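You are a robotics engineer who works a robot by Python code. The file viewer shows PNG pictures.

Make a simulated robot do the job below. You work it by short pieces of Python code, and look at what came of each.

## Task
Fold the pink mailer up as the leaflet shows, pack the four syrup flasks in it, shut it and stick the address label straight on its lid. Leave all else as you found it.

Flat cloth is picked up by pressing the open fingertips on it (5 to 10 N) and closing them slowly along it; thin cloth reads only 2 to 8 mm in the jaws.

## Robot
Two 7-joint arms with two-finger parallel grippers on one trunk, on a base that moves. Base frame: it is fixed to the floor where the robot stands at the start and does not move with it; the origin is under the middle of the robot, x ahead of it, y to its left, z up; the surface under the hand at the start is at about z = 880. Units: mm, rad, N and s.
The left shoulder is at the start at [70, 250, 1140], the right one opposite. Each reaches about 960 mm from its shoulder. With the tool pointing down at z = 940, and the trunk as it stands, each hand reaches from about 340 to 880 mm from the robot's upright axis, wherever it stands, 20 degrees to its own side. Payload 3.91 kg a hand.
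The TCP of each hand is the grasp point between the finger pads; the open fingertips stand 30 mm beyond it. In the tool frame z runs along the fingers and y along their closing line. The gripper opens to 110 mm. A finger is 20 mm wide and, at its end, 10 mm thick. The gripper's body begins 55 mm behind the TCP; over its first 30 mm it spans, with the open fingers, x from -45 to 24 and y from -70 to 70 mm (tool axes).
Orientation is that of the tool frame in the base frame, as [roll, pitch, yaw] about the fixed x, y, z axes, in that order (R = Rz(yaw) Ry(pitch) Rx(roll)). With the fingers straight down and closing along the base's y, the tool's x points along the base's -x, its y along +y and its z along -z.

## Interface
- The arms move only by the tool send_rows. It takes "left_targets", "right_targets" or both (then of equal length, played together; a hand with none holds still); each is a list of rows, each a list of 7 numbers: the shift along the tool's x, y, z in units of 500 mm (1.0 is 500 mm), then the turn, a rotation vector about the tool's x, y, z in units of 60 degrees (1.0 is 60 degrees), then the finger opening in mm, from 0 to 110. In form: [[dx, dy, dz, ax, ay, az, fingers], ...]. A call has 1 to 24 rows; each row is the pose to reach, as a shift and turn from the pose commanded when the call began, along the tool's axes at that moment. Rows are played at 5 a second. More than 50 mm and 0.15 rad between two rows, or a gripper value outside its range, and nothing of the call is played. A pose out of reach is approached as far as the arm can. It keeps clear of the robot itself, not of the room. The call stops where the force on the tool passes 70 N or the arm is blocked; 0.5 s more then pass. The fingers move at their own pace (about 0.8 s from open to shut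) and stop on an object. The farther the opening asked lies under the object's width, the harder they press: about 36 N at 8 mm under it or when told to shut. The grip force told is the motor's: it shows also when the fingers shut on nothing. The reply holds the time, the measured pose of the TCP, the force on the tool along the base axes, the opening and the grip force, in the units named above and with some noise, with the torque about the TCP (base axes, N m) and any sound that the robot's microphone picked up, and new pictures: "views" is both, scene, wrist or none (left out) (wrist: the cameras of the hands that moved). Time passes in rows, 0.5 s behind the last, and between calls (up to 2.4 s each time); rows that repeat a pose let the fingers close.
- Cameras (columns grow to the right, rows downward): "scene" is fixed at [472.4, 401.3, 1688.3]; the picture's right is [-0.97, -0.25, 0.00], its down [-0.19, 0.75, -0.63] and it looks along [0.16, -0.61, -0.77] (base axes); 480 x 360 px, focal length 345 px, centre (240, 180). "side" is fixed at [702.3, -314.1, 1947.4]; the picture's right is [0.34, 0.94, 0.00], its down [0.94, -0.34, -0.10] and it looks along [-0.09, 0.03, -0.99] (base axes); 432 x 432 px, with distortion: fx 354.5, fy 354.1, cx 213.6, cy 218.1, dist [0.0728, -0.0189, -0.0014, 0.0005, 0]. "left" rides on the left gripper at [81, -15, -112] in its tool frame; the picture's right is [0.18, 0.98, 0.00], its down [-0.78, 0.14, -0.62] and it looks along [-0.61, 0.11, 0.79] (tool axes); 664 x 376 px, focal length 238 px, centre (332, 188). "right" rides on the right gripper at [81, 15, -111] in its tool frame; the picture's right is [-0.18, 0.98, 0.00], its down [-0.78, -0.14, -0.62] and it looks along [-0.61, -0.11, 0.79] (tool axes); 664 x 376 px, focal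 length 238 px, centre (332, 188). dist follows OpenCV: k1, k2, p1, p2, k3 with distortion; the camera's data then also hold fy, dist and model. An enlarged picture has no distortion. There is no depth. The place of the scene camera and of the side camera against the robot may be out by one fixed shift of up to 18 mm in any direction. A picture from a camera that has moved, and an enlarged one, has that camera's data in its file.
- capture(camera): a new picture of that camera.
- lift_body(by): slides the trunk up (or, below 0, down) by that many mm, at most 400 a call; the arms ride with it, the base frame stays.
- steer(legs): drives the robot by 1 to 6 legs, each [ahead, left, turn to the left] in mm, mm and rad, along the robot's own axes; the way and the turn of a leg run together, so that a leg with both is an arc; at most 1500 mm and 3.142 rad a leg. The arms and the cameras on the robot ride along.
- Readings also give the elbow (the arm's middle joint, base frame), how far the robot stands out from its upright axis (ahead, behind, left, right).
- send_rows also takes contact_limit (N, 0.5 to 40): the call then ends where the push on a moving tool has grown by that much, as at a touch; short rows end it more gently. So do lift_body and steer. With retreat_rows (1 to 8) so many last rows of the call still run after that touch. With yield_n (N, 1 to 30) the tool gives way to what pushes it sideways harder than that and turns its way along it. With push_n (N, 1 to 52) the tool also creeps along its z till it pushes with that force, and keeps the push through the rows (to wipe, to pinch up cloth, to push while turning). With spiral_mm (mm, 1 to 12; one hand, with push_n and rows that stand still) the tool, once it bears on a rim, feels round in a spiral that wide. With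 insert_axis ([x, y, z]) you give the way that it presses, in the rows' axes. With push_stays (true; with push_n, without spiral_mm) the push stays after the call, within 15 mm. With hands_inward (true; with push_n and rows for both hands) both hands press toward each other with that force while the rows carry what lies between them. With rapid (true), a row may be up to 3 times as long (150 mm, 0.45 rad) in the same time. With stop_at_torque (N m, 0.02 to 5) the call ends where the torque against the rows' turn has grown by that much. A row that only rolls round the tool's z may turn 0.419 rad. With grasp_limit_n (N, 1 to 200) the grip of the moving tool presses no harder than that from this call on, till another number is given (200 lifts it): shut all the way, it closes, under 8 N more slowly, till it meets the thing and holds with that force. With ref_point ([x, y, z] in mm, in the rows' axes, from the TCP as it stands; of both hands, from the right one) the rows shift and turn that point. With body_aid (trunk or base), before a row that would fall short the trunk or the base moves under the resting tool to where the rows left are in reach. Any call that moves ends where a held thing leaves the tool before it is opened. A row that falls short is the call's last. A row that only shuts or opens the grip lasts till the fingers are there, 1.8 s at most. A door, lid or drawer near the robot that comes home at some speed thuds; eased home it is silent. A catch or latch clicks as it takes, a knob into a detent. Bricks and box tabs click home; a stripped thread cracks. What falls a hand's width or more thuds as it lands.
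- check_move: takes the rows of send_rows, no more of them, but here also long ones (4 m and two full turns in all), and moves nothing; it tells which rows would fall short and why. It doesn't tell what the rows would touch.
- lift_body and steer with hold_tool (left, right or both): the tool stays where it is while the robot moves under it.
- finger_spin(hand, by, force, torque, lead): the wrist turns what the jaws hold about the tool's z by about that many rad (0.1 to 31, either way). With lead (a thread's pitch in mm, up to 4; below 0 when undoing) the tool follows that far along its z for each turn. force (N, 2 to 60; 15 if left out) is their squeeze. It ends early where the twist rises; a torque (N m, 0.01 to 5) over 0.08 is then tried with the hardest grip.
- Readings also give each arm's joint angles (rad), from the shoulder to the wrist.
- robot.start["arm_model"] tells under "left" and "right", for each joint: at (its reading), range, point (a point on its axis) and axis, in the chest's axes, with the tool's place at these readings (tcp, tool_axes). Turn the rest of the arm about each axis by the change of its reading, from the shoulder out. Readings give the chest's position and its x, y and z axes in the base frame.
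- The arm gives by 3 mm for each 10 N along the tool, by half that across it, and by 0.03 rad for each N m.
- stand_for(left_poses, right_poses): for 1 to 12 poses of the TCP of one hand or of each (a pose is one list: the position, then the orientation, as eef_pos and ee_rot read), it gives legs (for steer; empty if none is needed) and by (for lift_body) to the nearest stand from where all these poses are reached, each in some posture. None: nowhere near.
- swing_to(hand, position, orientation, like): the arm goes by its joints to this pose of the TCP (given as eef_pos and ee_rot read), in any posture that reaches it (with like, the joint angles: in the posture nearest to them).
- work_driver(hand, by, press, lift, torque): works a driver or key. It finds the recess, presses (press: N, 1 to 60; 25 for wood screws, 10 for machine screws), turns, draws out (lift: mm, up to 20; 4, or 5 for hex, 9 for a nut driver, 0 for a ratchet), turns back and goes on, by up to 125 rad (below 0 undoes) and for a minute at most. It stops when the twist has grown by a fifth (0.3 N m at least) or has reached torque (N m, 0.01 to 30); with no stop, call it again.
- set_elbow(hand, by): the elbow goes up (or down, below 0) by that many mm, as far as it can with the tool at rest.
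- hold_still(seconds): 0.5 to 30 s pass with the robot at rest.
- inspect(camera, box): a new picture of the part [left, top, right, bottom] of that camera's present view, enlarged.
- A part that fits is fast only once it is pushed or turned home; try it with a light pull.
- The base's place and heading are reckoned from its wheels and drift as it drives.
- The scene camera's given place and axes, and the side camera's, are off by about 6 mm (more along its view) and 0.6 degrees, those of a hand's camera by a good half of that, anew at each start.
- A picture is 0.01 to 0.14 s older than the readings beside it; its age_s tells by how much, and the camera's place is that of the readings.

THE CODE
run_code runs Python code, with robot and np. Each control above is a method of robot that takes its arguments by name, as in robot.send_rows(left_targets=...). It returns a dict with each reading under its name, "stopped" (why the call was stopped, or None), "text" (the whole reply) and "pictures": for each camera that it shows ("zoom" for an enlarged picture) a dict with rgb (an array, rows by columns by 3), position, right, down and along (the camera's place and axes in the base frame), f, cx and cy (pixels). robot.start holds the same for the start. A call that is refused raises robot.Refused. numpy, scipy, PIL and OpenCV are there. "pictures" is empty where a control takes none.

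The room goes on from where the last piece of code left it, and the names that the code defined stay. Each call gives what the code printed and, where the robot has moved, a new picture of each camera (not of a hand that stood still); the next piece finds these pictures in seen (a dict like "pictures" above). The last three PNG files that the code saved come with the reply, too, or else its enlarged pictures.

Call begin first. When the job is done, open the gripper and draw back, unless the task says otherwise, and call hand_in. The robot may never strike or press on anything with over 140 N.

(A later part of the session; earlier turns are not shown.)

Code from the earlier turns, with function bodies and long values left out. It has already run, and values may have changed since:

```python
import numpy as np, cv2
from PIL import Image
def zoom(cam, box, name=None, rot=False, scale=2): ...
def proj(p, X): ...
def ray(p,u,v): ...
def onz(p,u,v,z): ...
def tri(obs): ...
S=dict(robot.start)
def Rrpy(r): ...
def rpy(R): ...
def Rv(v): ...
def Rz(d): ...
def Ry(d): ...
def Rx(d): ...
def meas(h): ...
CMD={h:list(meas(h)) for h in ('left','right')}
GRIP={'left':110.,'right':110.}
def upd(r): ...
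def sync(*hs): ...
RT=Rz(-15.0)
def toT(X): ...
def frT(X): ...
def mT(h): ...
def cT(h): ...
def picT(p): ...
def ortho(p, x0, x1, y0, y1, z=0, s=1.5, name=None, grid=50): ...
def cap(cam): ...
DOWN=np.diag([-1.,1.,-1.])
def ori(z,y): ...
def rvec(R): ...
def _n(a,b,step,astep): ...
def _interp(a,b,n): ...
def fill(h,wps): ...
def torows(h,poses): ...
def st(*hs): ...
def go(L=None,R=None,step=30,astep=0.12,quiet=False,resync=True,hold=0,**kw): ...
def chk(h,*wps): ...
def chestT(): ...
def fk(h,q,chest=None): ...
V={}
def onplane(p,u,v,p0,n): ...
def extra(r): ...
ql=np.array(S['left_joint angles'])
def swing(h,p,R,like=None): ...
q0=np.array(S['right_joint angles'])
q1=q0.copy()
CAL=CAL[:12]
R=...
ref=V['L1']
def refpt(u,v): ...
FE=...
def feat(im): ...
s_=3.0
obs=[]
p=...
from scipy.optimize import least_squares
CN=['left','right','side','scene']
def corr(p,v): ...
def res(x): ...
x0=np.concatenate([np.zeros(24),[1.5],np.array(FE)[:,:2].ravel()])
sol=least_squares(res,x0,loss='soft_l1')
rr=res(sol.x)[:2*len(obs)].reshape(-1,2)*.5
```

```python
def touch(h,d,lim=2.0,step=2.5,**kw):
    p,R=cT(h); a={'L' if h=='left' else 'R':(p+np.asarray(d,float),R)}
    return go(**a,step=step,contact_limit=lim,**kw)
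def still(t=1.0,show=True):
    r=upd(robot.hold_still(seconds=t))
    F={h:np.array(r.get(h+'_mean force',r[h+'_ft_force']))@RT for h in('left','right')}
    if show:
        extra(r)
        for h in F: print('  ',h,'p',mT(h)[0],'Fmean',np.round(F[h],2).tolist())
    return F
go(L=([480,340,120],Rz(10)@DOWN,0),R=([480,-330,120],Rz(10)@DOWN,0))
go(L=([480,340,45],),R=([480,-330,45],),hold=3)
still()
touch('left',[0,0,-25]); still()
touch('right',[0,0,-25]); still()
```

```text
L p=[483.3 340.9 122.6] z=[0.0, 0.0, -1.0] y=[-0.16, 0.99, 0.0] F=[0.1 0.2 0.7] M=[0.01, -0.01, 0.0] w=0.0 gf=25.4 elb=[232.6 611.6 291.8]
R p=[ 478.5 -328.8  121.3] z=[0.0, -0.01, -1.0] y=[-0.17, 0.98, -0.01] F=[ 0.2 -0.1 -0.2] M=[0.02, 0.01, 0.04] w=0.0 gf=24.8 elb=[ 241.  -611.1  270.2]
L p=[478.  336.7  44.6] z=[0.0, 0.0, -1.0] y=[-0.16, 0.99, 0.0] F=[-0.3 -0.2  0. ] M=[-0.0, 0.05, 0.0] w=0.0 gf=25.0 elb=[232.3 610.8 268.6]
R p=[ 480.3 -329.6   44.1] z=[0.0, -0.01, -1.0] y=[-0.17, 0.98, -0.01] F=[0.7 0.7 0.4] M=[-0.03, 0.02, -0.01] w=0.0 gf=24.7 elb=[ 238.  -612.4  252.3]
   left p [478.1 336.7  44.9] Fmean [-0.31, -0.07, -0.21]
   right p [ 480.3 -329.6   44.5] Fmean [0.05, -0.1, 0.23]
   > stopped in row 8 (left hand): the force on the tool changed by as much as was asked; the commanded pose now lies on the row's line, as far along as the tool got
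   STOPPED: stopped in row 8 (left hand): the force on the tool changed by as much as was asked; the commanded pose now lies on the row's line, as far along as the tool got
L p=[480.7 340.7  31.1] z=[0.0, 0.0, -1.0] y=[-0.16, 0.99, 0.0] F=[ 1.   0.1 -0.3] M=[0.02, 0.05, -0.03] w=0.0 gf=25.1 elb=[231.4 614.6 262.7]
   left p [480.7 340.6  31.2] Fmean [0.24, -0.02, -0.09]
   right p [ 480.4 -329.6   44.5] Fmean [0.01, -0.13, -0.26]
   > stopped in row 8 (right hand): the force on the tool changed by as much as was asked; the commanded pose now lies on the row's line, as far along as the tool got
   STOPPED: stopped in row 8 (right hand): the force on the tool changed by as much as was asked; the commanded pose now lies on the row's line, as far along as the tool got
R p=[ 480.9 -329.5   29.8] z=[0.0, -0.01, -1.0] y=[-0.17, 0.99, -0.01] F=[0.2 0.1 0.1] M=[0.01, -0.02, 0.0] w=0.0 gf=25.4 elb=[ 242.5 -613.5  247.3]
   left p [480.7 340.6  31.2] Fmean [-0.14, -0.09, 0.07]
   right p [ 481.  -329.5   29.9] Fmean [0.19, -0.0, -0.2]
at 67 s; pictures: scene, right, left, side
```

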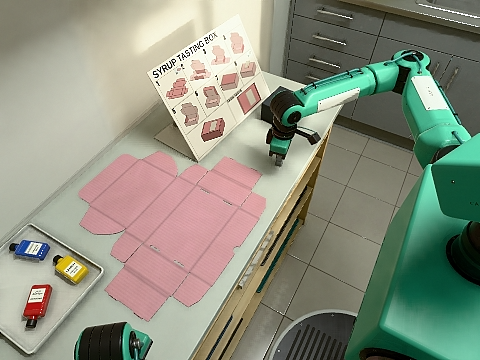

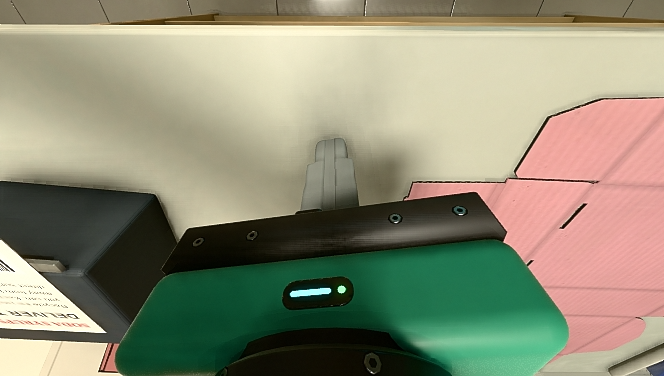

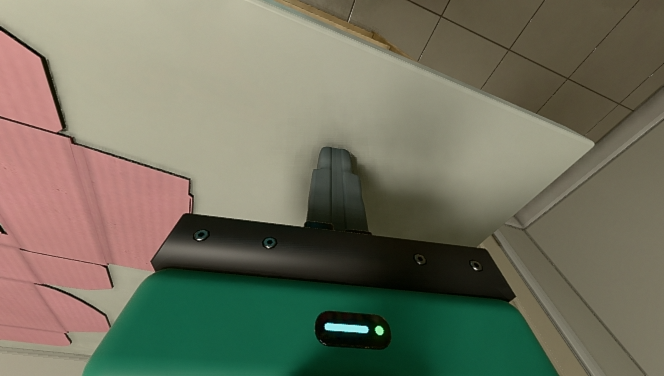

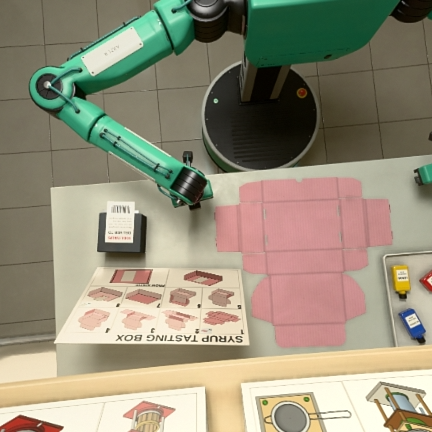

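```python
def go(L=None,R=None,step=30,astep=0.12,quiet=False,resync=0.3,hold=0,**kw):
    W={h:w for h,w in(('left',L),('right',R)) if w is not None}
    for h in W:
        if isinstance(W[h],tuple): W[h]=[W[h]]
    m=max(len(w) for w in W.values())
    W={h:fill(h,list(w)+[(None,)]*(m-len(w))) for h,w in W.items()}
    P={h:[] for h in W}; cur={h:cT(h) for h in W}
    for i in range(m):
        n=max(_n(cur[h],W[h][i],step,astep) for h in W)
        for h in W: P[h]+=_interp(cur[h],W[h][i],n); cur[h]=W[h][i]
    for h in W: P[h]+=[P[h][-1]]*hold
    N=len(next(iter(P.values())))
    k=int(np.ceil(N/24)); sz=int(np.ceil(N/k))
    for i in range(0,N,sz):
        a={h+'_targets':torows(h,P[h][i:i+sz]) for h in W}
        start={h:cT(h) for h in W}
        r=upd(robot.send_rows(views='none',**a,**kw))
        extra(r)
        bad=False
        for h in W:
            seg=P[h][i:i+sz]; p,Rr,g=seg[-1]; GRIP[h]=g
            pm,Rm=mT(h)
            CMD[h]=[frT(p),RT@Rr]
            e=np.linalg.norm(pm-p); ea=np.linalg.norm(rvec(Rm.T@Rr))
            if r['stopped']:
                pts=[(start[h][0],start[h][1],g)]+seg; best=None
                for a_,b_ in zip(pts[:-1],pts[1:]):
                    w=rvec(a_[1].T@b_[1])
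                    for t in np.linspace(0,1,21):
                        pp=a_[0]+(b_[0]-a_[0])*t; RR=a_[1]@Rv(w*t)
                        d=np.linalg.norm(pp-pm)+100*np.linalg.norm(rvec(RR.T@Rm))
                        if best is None or d<best[0]: best=(d,pp,RR,b_[2])
                CMD[h]=[frT(best[1]),RT@best[2]]; GRIP[h]=best[3]
                if best[0]>8: sync(h)
            elif 'yield_n' in kw: sync(h)
            elif 'push_n' in kw:
                ax=Rr[:,2] if 'insert_axis' not in kw else start[h][1]@np.array(kw['insert_axis'],float)
                CMD[h][0]=frT(p+ax*((pm-p)@ax+0.3*kw['push_n']))
            elif 'out of reach' in r['text'] and h+' hand out of reach' in r['text'] or ((e>8 or ea>0.06) and np.linalg.norm(S[h+'_ft_force'])<4):
                print('   ! short',h,round(e,1),round(ea,3)); sync(h); bad=True
            elif resync and i+sz>=N and np.linalg.norm(S[h+'_ft_force'])<1.8:
                CMD[h]=[frT(p+resync*(pm-p)),RT@Rr@Rv(resync*rvec(Rr.T@Rm))]
        if r['stopped'] or bad: break
    if not quiet: st(*W)
    return r
def rel(h,d,**kw):
    p,R=cT(h); return go(**{'L' if h=='left' else 'R':(p+np.asarray(d,float),R)},**kw)
for i in range(5):
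    go(L=(cT('left')[0]-[0,0,.8],),R=(cT('right')[0]-[0,0,.8],),resync=0,quiet=True,hold=1); print(cT('left')[0][2],cT('right')[0][2]); still()
```

```text
30.300000000000068 29.0
   left p [480.8 340.5  31. ] Fmean [0.11, 1.04, 2.43]
   right p [ 481.  -329.6   29.7] Fmean [-0.06, 0.97, 1.66]
29.500000000000114 28.200000000000045
   left p [480.8 340.5  31. ] Fmean [-0.22, 0.97, 2.2]
   right p [ 481.  -329.6   29.7] Fmean [0.37, 1.11, 1.43]
28.70000000000016 27.40000000000009
   left p [480.8 340.5  31. ] Fmean [0.54, 1.31, 5.28]
   right p [ 480.9 -329.7   29.7] Fmean [0.19, 0.82, 4.84]
27.900000000000205 26.600000000000136
   left p [480.8 340.5  31. ] Fmean [-0.16, 1.87, 7.37]
   right p [ 480.9 -329.6   29.7] Fmean [1.56, -0.87, 7.2]
27.10000000000025 25.800000000000182
   left p [480.8 340.5  31. ] Fmean [-0.04, 2.03, 9.72]
   right p [ 480.9 -329.6   29.7] Fmean [1.73, -0.92, 6.72]
at 75 s; pictures: scene, side
```

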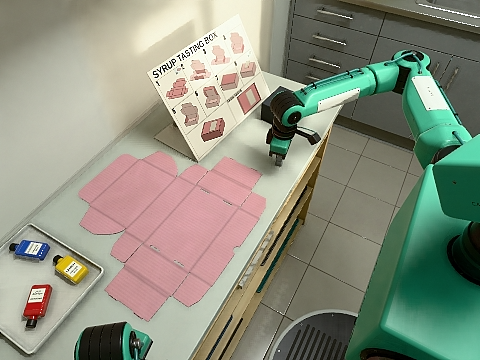

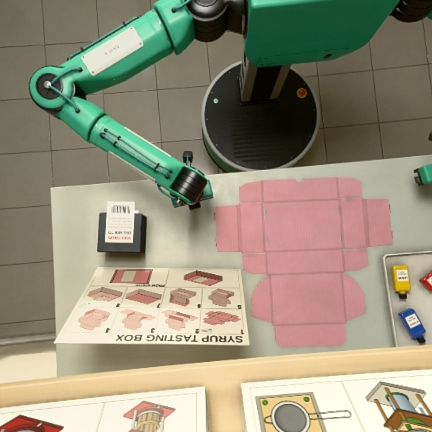

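```python
go(L=([480,340,120],),R=([480,-330,120],),resync=0)
go(L=([500,40,170],Rz(90)@DOWN,40),R=([500,-130,170],Rz(90)@Ry(-65)@DOWN,110),hold=2)
V['g1']=cap('right'); V['g1pose']=mT('left')
z=robot.inspect(camera='right',box=[232,20,432,220])['pictures']['zoom']; V['g1z']=picT(z)
Image.fromarray(V['g1']['rgb'][::-1,::-1]).resize((1328,752),Image.LANCZOS).save('a.png')
Image.fromarray(z['rgb'][::-1,::-1]).resize((1328,752),Image.LANCZOS).save('b.png')
```

```text
L p=[480.6 338.8 119.9] z=[0.0, 0.0, -1.0] y=[-0.16, 0.99, 0.0] F=[ 0.4 -0.6 -0.1] M=[-0.02, -0.05, -0.02] w=0.0 gf=24.4 elb=[231.9 612.9 286.4]
R p=[ 479.9 -329.8  120. ] z=[0.0, -0.01, -1.0] y=[-0.17, 0.98, -0.01] F=[-0.3 -0.6 -1.1] M=[-0.01, -0.0, 0.0] w=0.0 gf=25.4 elb=[ 242.4 -612.8  266.7]
L p=[499.2  39.6 167.3] z=[-0.0, -0.0, -1.0] y=[-1.0, -0.0, 0.0] F=[-0.5  0.6 -0.6] M=[0.01, 0.0, 0.0] w=40.1 gf=0.1 elb=[421.6 402.8 367.4]
R p=[ 498.3 -130.7  171.4] z=[-0.0, 0.91, -0.42] y=[-1.0, -0.0, -0.0] F=[ 0.2  0.5 -0.2] M=[0.02, -0.03, 0.0] w=110.1 gf=0.1 elb=[ 270.7 -591.4  195.9]
at 81 s; pictures: scene, right, left, side, a.png, b.png
```

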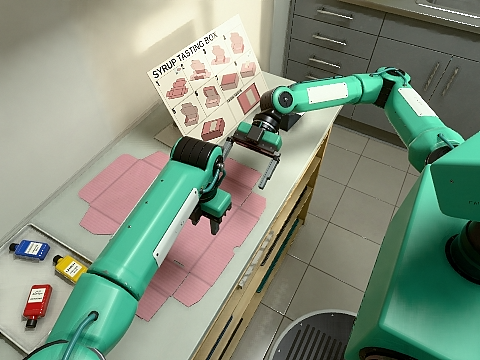

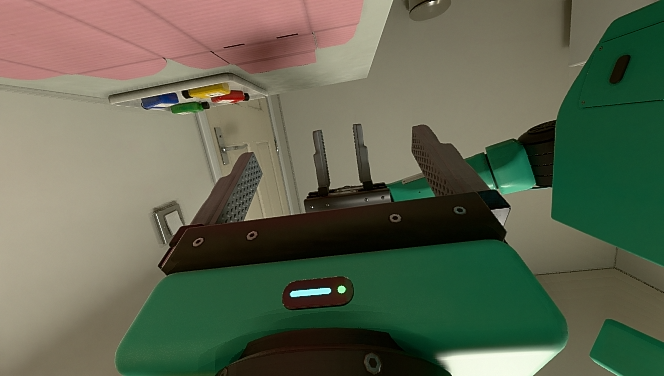

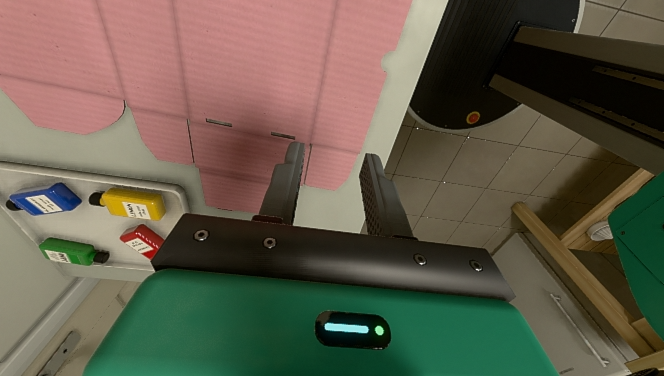

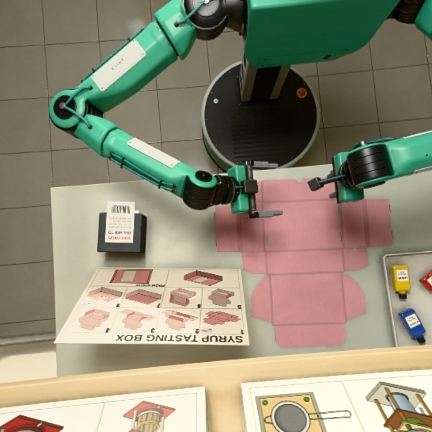

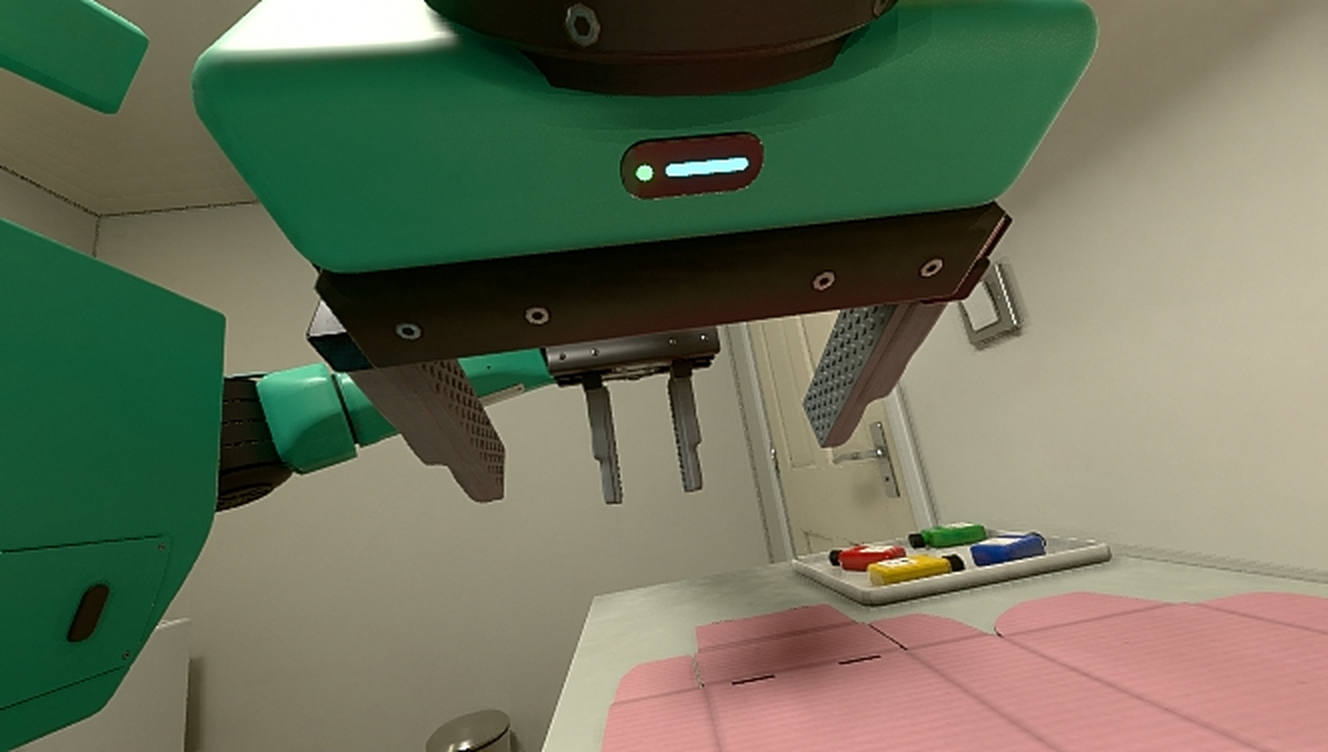

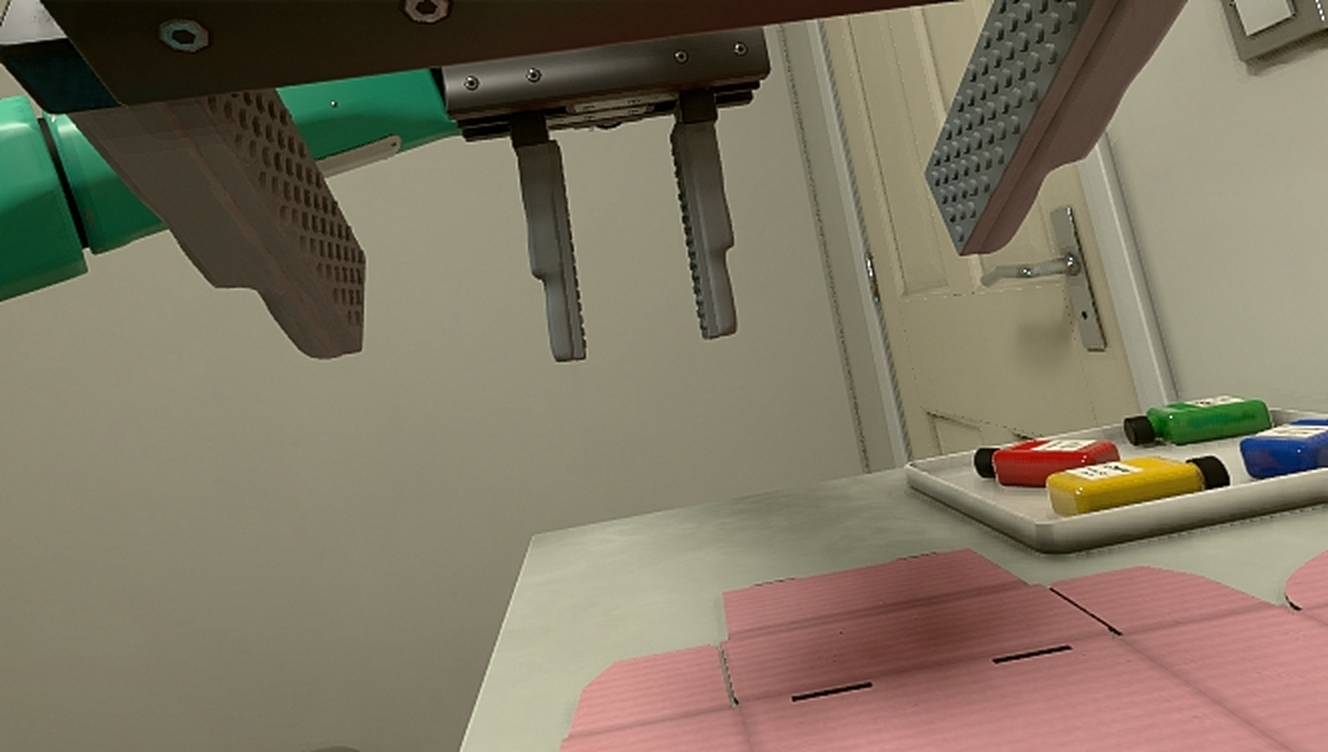

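```python
go(L=([520,200,170],Rz(45)@DOWN,110),R=([500,-200,170],Rz(90)@Ry(-20)@DOWN,110),hold=2)
ims=[]
for h in('left','right'):
    z=picT(robot.inspect(camera=h,box=[232,100,452,224])['pictures']['zoom']); V['tip'+h]=(z,mT(h))
    p,R=mT(h); im=cv2.resize(z['rgb'],None,fx=2,fy=2,interpolation=cv2.INTER_CUBIC)
    for sx in(-10,10):
        for sy in(-55,55):
            uv=proj(z,p+R@[sx,sy,30])*2; print(h,sx,sy,uv); cv2.circle(im,tuple(int(a) for a in uv),3,(255,0,0),-1)
    Image.fromarray(im).save(h+'.png')
```

```text
L p=[519.7 199.7 169.1] z=[-0.01, -0.0, -1.0] y=[-0.71, 0.71, 0.0] F=[-0.2  0.3 -0.3] M=[0.04, -0.01, 0.0] w=110.1 gf=0.0 elb=[347.2 532.1 335.1]
R p=[ 498.3 -200.8  169.5] z=[0.01, 0.34, -0.94] y=[-1.0, 0.0, -0.01] F=[-0.1  0.1 -0.1] M=[-0.04, -0.0, 0.02] w=110.1 gf=0.1 elb=[ 304.3 -572.7  274. ]
left -10 -55 [119.3 323.9]
left -10 55 [1030.2  462.5]
left 10 -55 [114.  161.9]
left 10 55 [1092.3  322.3]
right -10 -55 [154.3 454.8]
right -10 55 [1086.9  310.2]
right 10 -55 [ 88.5 310.5]
right 10 55 [1092.   142.6]
at 83 s; pictures: scene, right, left, side, left.png, right.png
```

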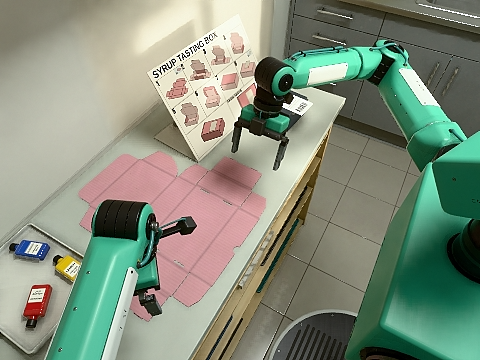

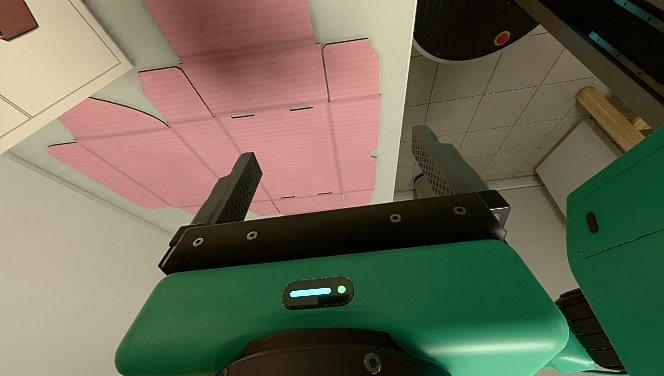

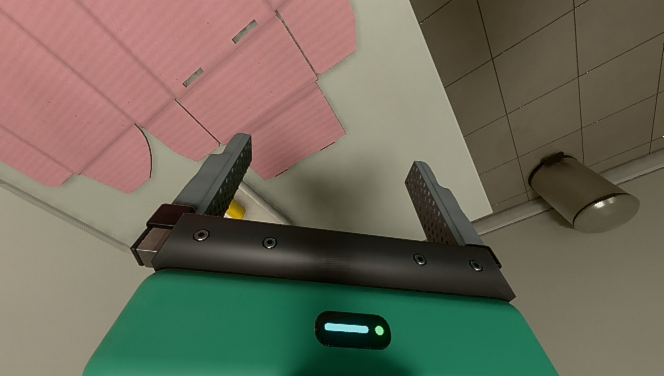

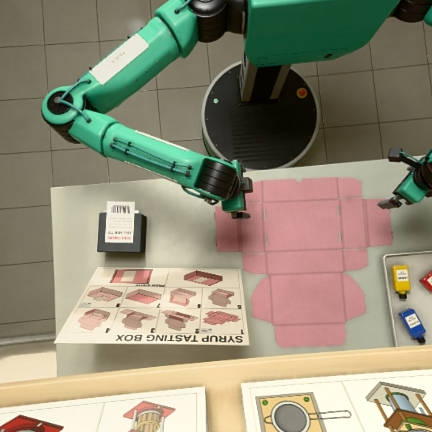

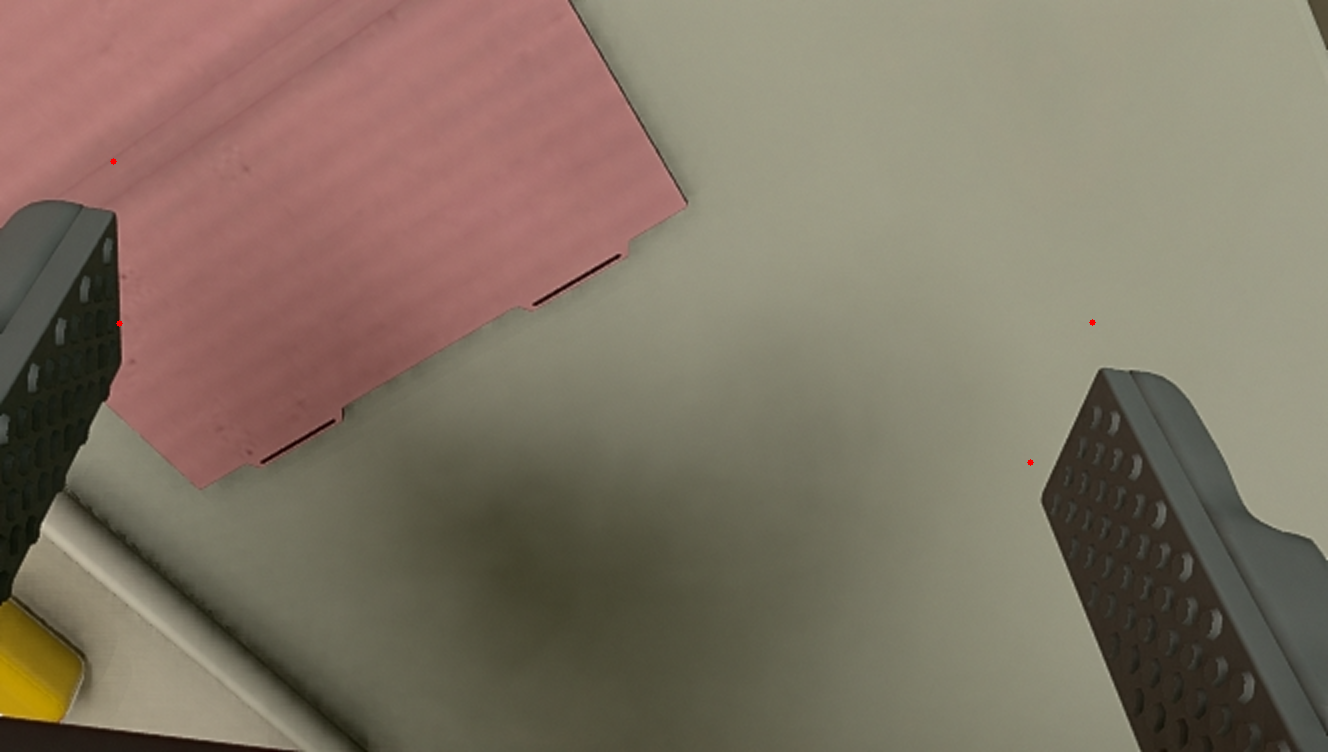

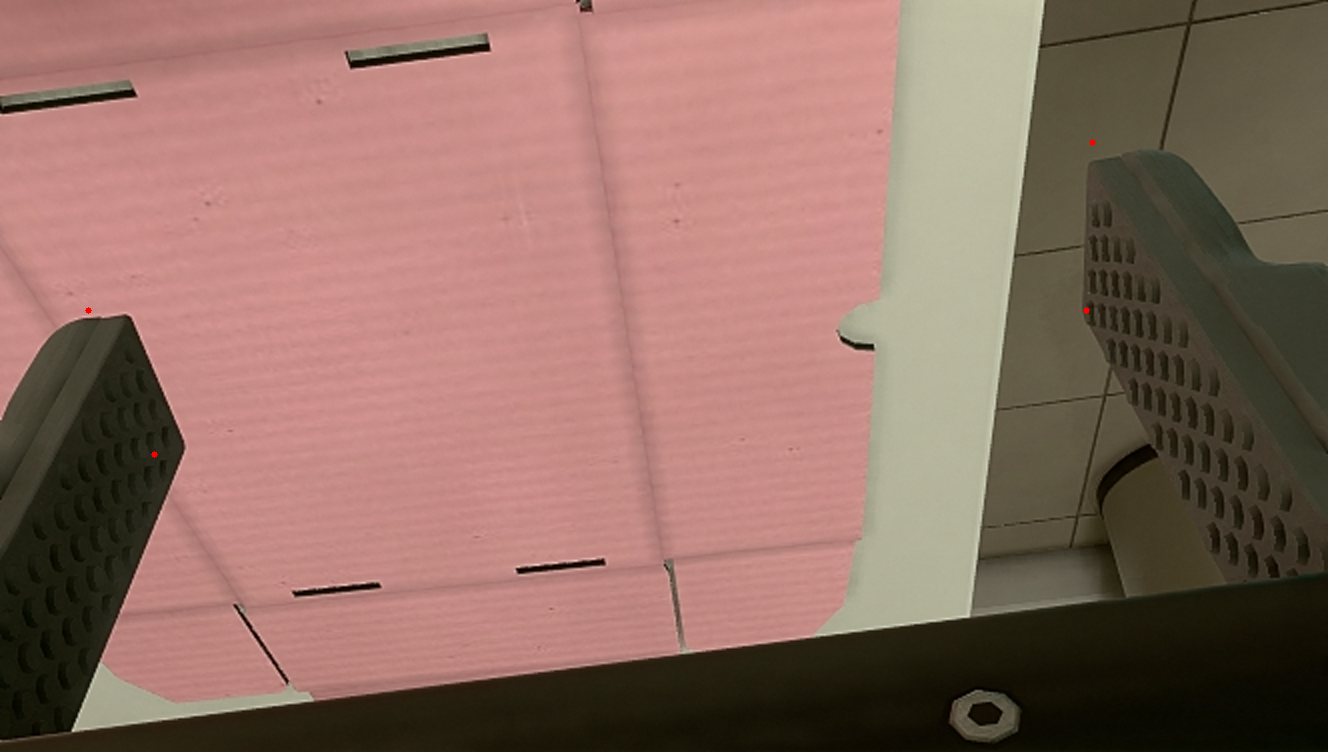

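```python
TIPS={'left':[((10,-1),(115,211)),((-10,-1),(122,364)),((10,1),(1102,368)),((-10,1),(1042,500))],
      'right':[((10,-1),(131,316)),((-10,-1),(185,448)),((10,1),(1089,162)),((-10,1),(1085,319))]}
nv=len(CAL)
def res2(x):
    cc=x[:24].reshape(4,6); hw=x[24]; P=x[25:25+2*len(FE)].reshape(-1,2); dv=x[25+2*len(FE):].reshape(nv,6)
    Q=[corr(p,cc[CN.index(c)]+dv[i]) for i,(c,p) in enumerate(CAL)]
    r=[(proj(Q[i],[P[j,0],P[j,1],2.3])-uv)/0.3 for i,j,uv,_ in obs]
    for h in TIPS:
        z,(p,R)=V['tip'+h]; q=corr(z,cc[CN.index(h)])
        for (sx,sy),uv in TIPS[h]: r.append((proj(q,p+R@[sx,sy*hw,30])*2-uv)/3)
    pr=cc/np.array([[4,4,4,6,6,6]]*2+[[12,12,12,10,10,10]]*2)
    return np.concatenate(r+[pr.ravel(),[(hw-55.5)/.5],(P-np.array(FE)[:,:2]).ravel()/50,(dv/[1,1,1,2,2,2]).ravel()])
x0=np.concatenate([np.zeros(24),[55.5],np.array(FE)[:,:2].ravel(),np.zeros(nv*6)])
sol=least_squares(res2,x0,loss='soft_l1',max_nfev=40)
CC=dict(zip(CN,sol.x[:24].reshape(4,6))); print(CC,sol.x[24])
print(sol.x[25+2*len(FE):].reshape(nv,6)); print(res2(sol.x)[2*len(obs):2*len(obs)+16]*3)
def cap(cam): return corr(picT(robot.capture(camera=cam)['pictures'][cam]),CC[cam])
def zm(cam,box): return corr(picT(robot.inspect(camera=cam,box=[int(round(b)) for b in box])['pictures']['zoom']),CC[cam])
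def zat(cam,X,half):
    p=cap(cam); uv=proj(p,X); H,W=p['rgb'].shape[:2]; d=np.linalg.norm(np.asarray(X)-p['position']); hv=half*p['f']/d; hu=hv*W/H
    hu=min(hu,W/2); hv=min(hv,H/2)
    u=np.clip(uv[0],hu,W-hu); v=np.clip(uv[1],hv,H-hv)
    return zm(cam,[u-hu,v-hv,u+hu,v+hv])
def save(p,name,s=2,rot=False):
    im=cv2.resize(p['rgb'] if isinstance(p,dict) else p,None,fx=s,fy=s,interpolation=cv2.INTER_CUBIC)
    Image.fromarray(im[::-1,::-1] if rot else im).save(name)
F_=sol.x[25:25+2*len(FE)].reshape(-1,2); print(F_)
```

```text
{'left': array([-0.6, -5.1, -3.4, -3.3, -1.9,  3.7]), 'right': array([ -2.1,   1.2, -10.7,  -0.4,   1.9,  -4.7]), 'side': array([-9.3, -5.5,  1. , -3. , -4.5,  4.2]), 'scene': array([10.4,  2.3,  2.8, -3. ,  1. , -5.2])} 56.40488806039494
[[-1.5  0.1 -0.6 -0.2 -0.9 -0.8]
 [ 0.  -0.2 -0.9  3.4 -0.7 -2.3]
 [-0.1 -0.5 -1.5  0.4  0.9  0.3]
 [-2.5 -0.1  0.8 -1.  -0.2  0.8]
 [-2.4  0.3 -0.5 -0.7 -0.   0.2]
 [ 0.2  1.5  0.5 -1.4 -0.4  0.4]
 [ 0.4 -0.1 -0.7  0.2 -0.5  3.4]
 [ 2.9  0.2 -0.1  0.8 -2.8 -1. ]
 [ 0.3  1.3  0.  -1.5 -0.1  0.7]
 [-0.1  1.4  0.   0.   0.9  0.4]
 [ 0.1  1.   1.5 -1.3 -0.  -0.8]
 [ 1.9  0.7 -0.1 -0.6  1.4 -0.6]
 [ 1.5  0.6  0.2 -1.2  1.1  0.1]
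 [ 2.6  0.3 -0.2 -0.5  0.8 -0.3]
 [-0.4  2.   1.8  0.5 -0.6  2.1]
 [-1.8  0.9  0.9 -0.8  0.9  0.5]
 [-0.1 -0.   0.  -0.1 -0.2  0.2]
 [ 0.1  0.   0.  -0.1  0.  -0.2]]
[ 3.2  0.3  2.   2.5 -0.5 -3.2 -1.6 -0.7 -5.8 -2.4 -1.1  1.3  1.1 -3.9 -0.4 -4.6]
[[ 631.5   93.7]
 [ 553.3   97.5]
 [ 620.6 -126.3]
 [ 541.3 -122.7]
 [ 450.    -8.2]
 [ 529.   245.7]
 [ 666.3  239.4]
 [ 505.1 -268.2]
 [ 642.5 -274.7]
 [ 516.2  172.1]
 [ 502.3 -193.6]
 [ 735.5   83.8]
 [ 724.  -127.5]
 [ 516.4  101.6]
 [ 505.7 -125.4]
 [ 668.2   92.8]
 [ 655.7 -130.2]
 [ 466.1  169.6]
 [ 452.3 -189.9]]
at 83 s; pictures: none, as the robot has not moved
```

```python
go(L=([480,360,200],Rz(45)@DOWN,0),R=([470,-340,200],Rz(90)@DOWN,110))
BX={'c':np.array([586.3,-14.5,0.]),'a':-2.7}
def B(x,y=None,z=None):
    X=np.asarray(x,float) if y is None else np.array([x,y,z],float)
    return X@Rz(BX['a']).T+BX['c']
def toB(X): return (np.asarray(X,float)-BX['c'])@Rz(BX['a'])
def RB(): return Rz(BX['a'])
def picB(p):
    q=dict(p); q['position']=toB(p['position'])
    for k in('right','down','along'): q[k]=p[k]@RB()
    return q
ortho(picB(zat('side',B(-30,130,2),170)),-160,160,-20,290,2.3,3.5,'a.png',grid=10)
ortho(picB(zat('side',B(-30,-130,2),170)),-160,160,-290,20,2.3,3.5,'b.png',grid=10)
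ortho(picB(zat('side',B(220,0,2),200)),60,380,-200,200,2.3,3.2,'c.png',grid=10)
```

```text
L p=[479.7 360.8 201.3] z=[0.0, 0.0, -1.0] y=[-0.7, 0.71, 0.0] F=[-0.4  0.3  1. ] M=[0.01, -0.01, 0.01] w=0.0 gf=28.3 elb=[224.6 616.6 305.8]
R p=[ 469.1 -339.1  200.6] z=[-0.0, 0.0, -1.0] y=[-1.0, -0.0, 0.0] F=[-0.2  0.1  1.1] M=[-0.0, 0.01, 0.04] w=110.1 gf=0.1 elb=[ 235.7 -613.8  293.8]
at 86 s; pictures: scene, right, left, side, a.png, b.png, c.png
```

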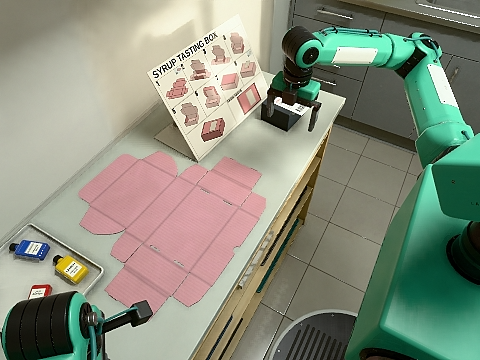

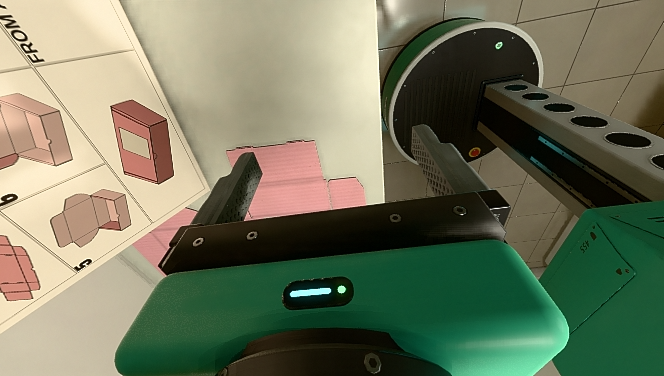

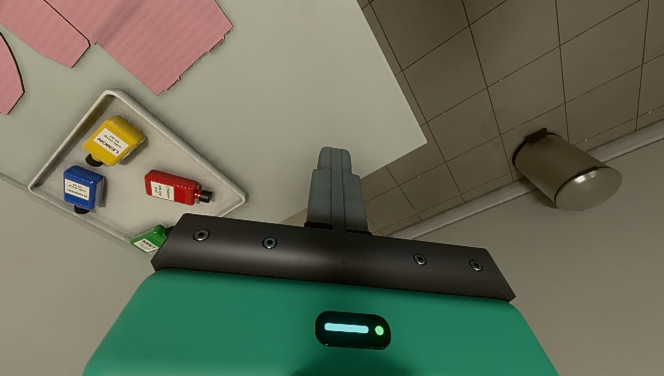

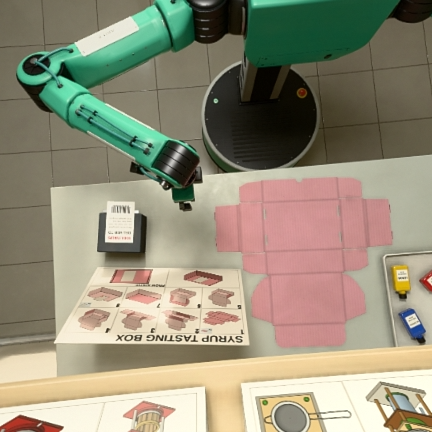

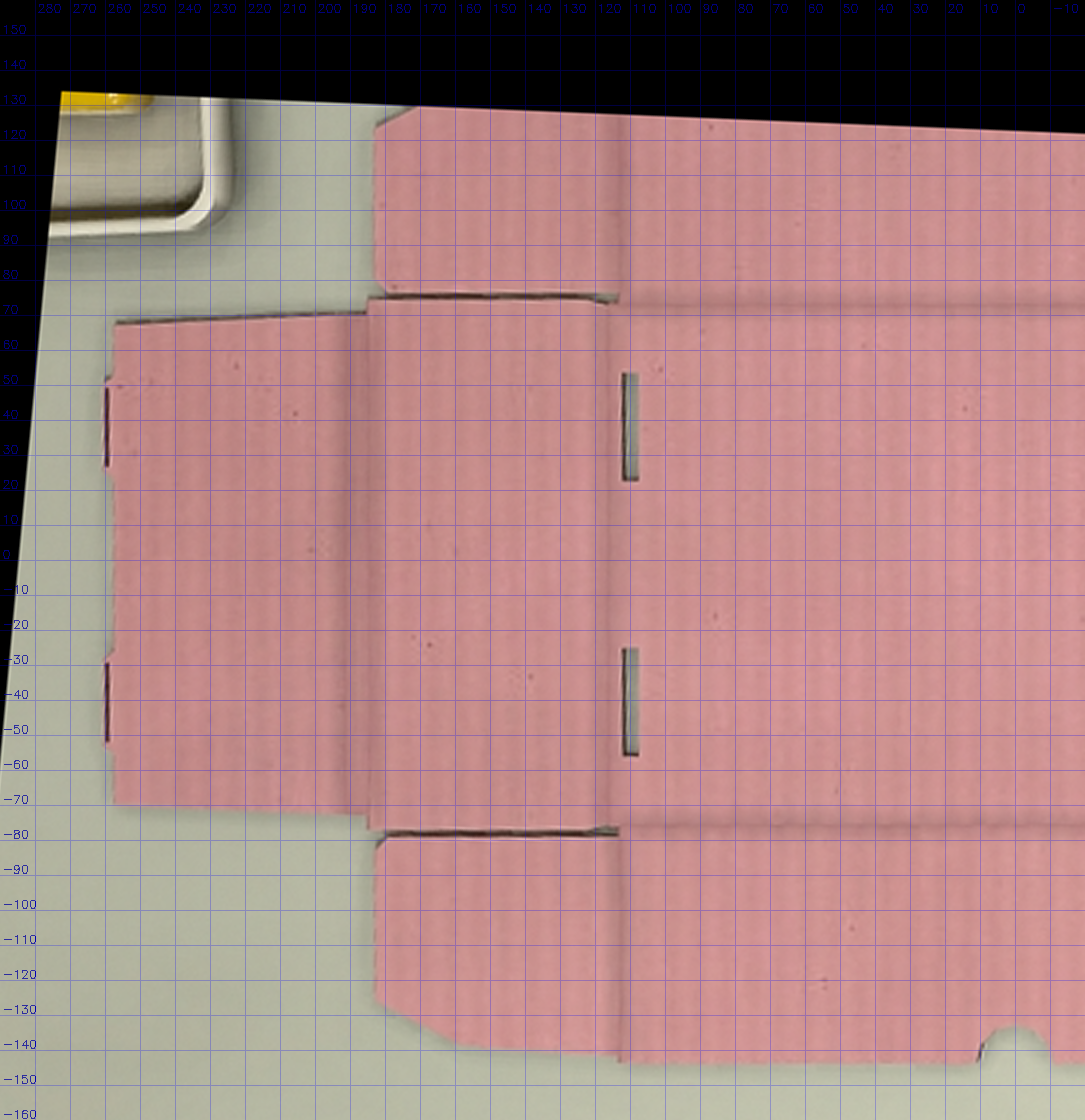

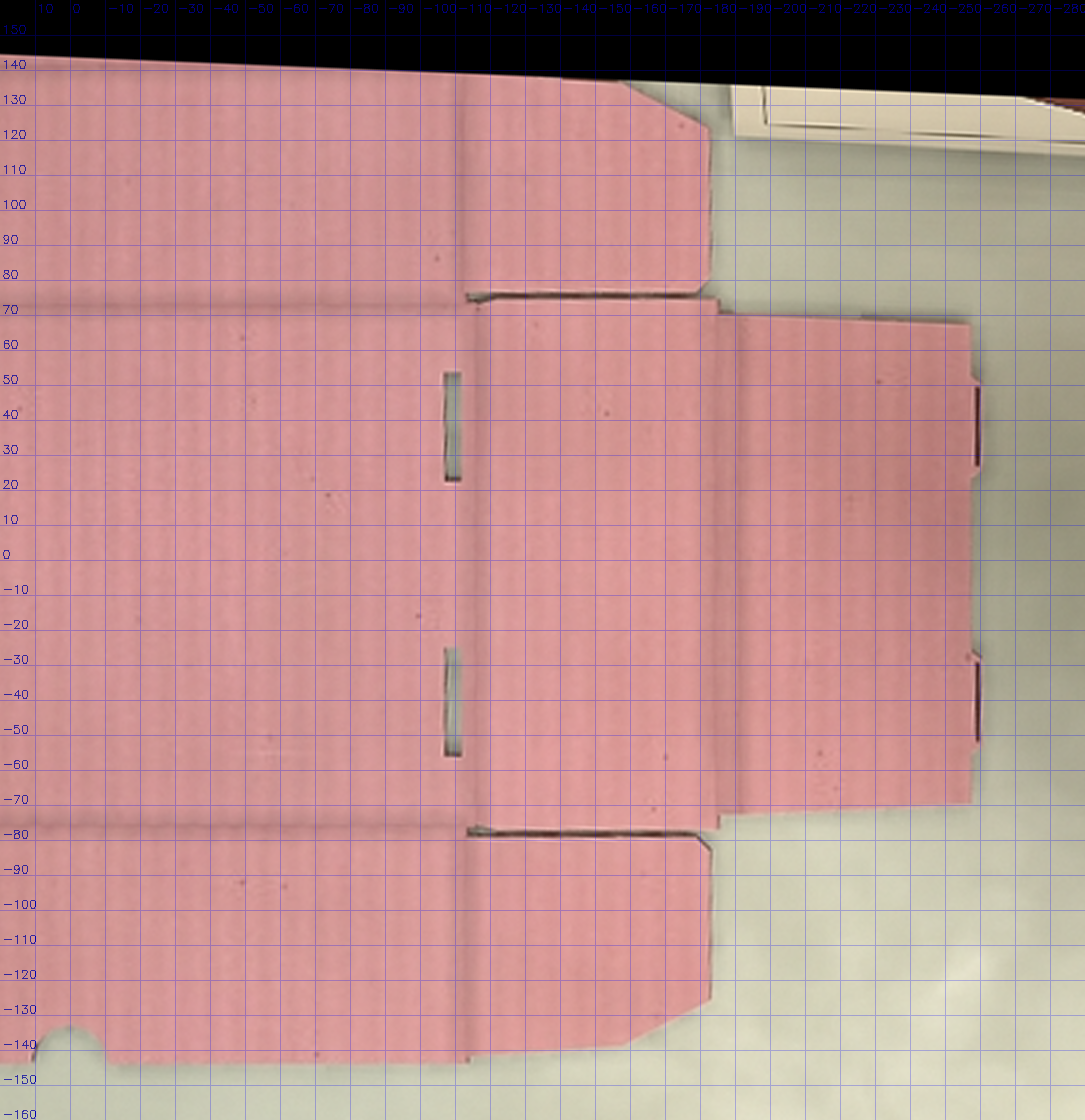

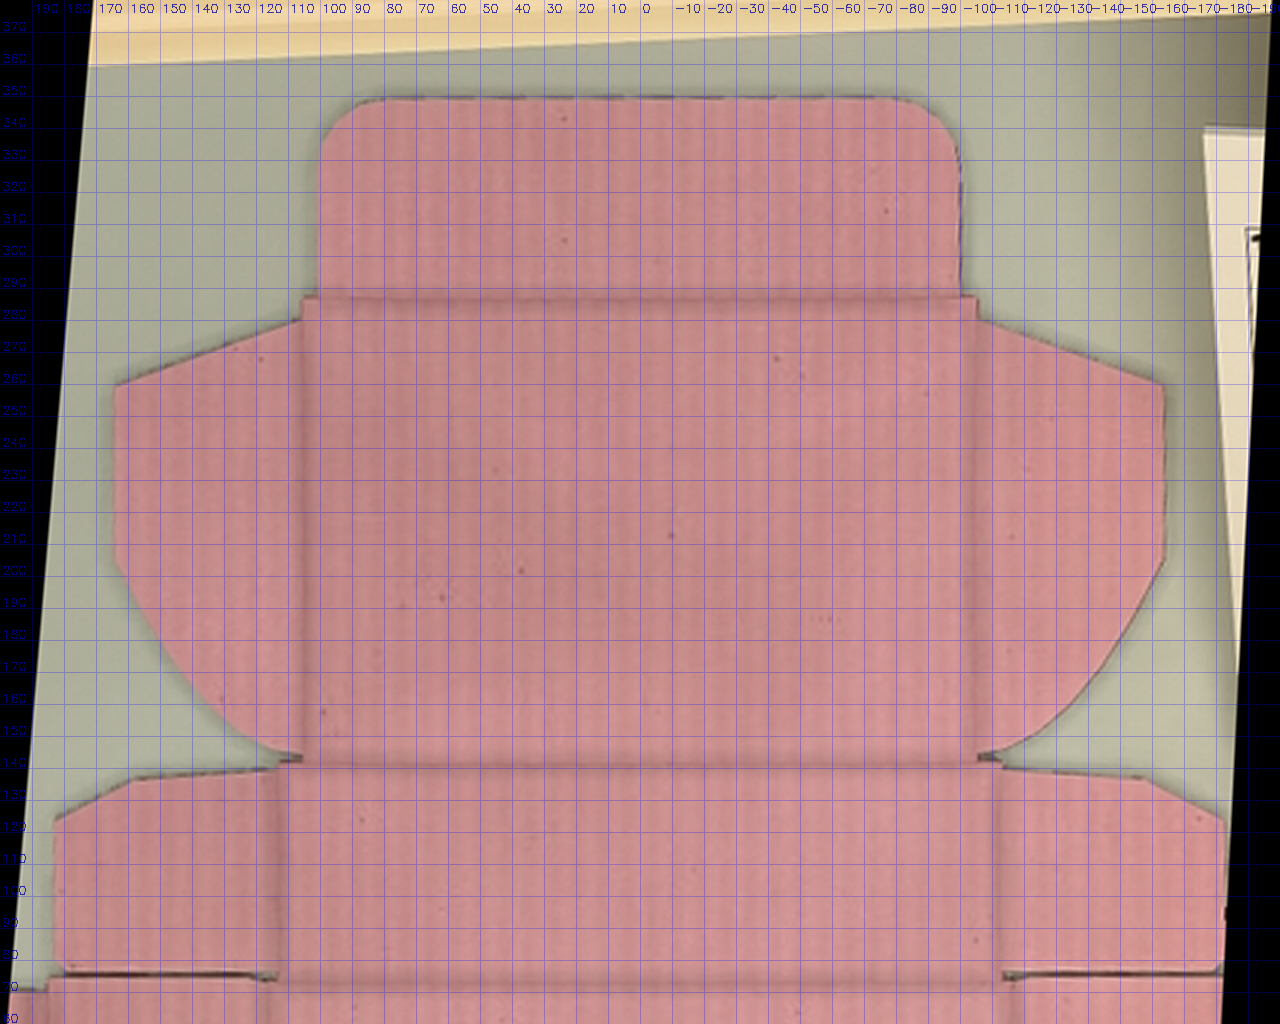

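```python
BX['c']=B(-1,0,0)
def at(pt,R,ref=(0,0,30),g=None):
    """box-frame point and orientation -> T-frame waypoint"""
    Rw=RB()@R
    return (B(pt)-Rw@np.asarray(ref,float),Rw,g)
def refB(h,ref=(0,0,30)):
    p,R=mT(h); return toB(p+R@np.asarray(ref,float))
HL=Rz(90)@Ry(35)@DOWN
go(L=[at([50,40,100],HL,(-10,0,30),0),at([50,40,12],HL,(-10,0,30),0)])
touch('left',[0,0,-16]); print(refB('left',(-10,0,30)))
rel('left',[0,0,-3.5],resync=0); still()
RW=Ry(-2.5)@Rz(90)@DOWN; PADR=(0,55,30)
go(R=[at([-152,-60,100],RW,PADR,110),at([-152,-60,10],RW,PADR,110)])
touch('right',[0,0,-15],lim=1.5); print(refB('right',PADR)); still()
save(zat('right',B(-143,-60,0),40),'a.png',rot=True)
```

```text
L p=[639.1  31.2  40.5] z=[-0.03, -0.57, -0.82] y=[-1.0, 0.05, -0.0] F=[ 0.3 -0.2 -0.3] M=[-0.01, 0.01, 0.0] w=0.0 gf=27.7 elb=[421.8 440.2 231.7]
   > stopped in row 6 (left hand): the force on the tool changed by as much as was asked; the commanded pose now lies on the row's line, as far along as the tool got
L p=[638.7  31.7  33.7] z=[-0.03, -0.57, -0.82] y=[-1.0, 0.05, -0.0] F=[ 1.  -0.5  0.4] M=[0.01, -0.02, -0.01] w=0.0 gf=28.2 elb=[423.6 438.4 228.3]
[51.2 39.7  3.3]
L p=[638.6  31.6  33.5] z=[-0.02, -0.57, -0.82] y=[-1.0, 0.05, -0.0] F=[-1.  -0.3  5.2] M=[-0.06, 0.03, 0.01] w=0.0 gf=28.3 elb=[421.  437.6 225.8]
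   left p [638.6  31.6  33.5] Fmean [-1.68, 0.36, 5.58]
   right p [ 467.5 -340.8  200.9] Fmean [-0.04, 0.16, -0.39]
R p=[482.7 -70.4  43.5] z=[0.04, -0.0, -1.0] y=[-1.0, 0.04, -0.04] F=[-0.3  0.6  0.4] M=[0.03, 0.01, 0.01] w=110.1 gf=0.2 elb=[ 421.6 -440.3  254.3]
   > stopped in row 6 (right hand): the force on the tool changed by as much as was asked; the commanded pose now lies on the row's line, as far along as the tool got
R p=[484.5 -68.7  32.8] z=[0.04, -0.01, -1.0] y=[-1.0, 0.05, -0.04] F=[-0.4  0.3  0.2] M=[0.01, -0.02, 0.03] w=110.1 gf=0.0 elb=[ 423.4 -433.9  247.3]
[-151.9  -59.1    0.6]
   left p [639.   31.6  33.6] Fmean [0.23, 0.32, 0.35]
   right p [484.5 -68.8  32.9] Fmean [0.03, -0.26, -0.02]
at 99 s; pictures: scene, right, left, side, a.png
```

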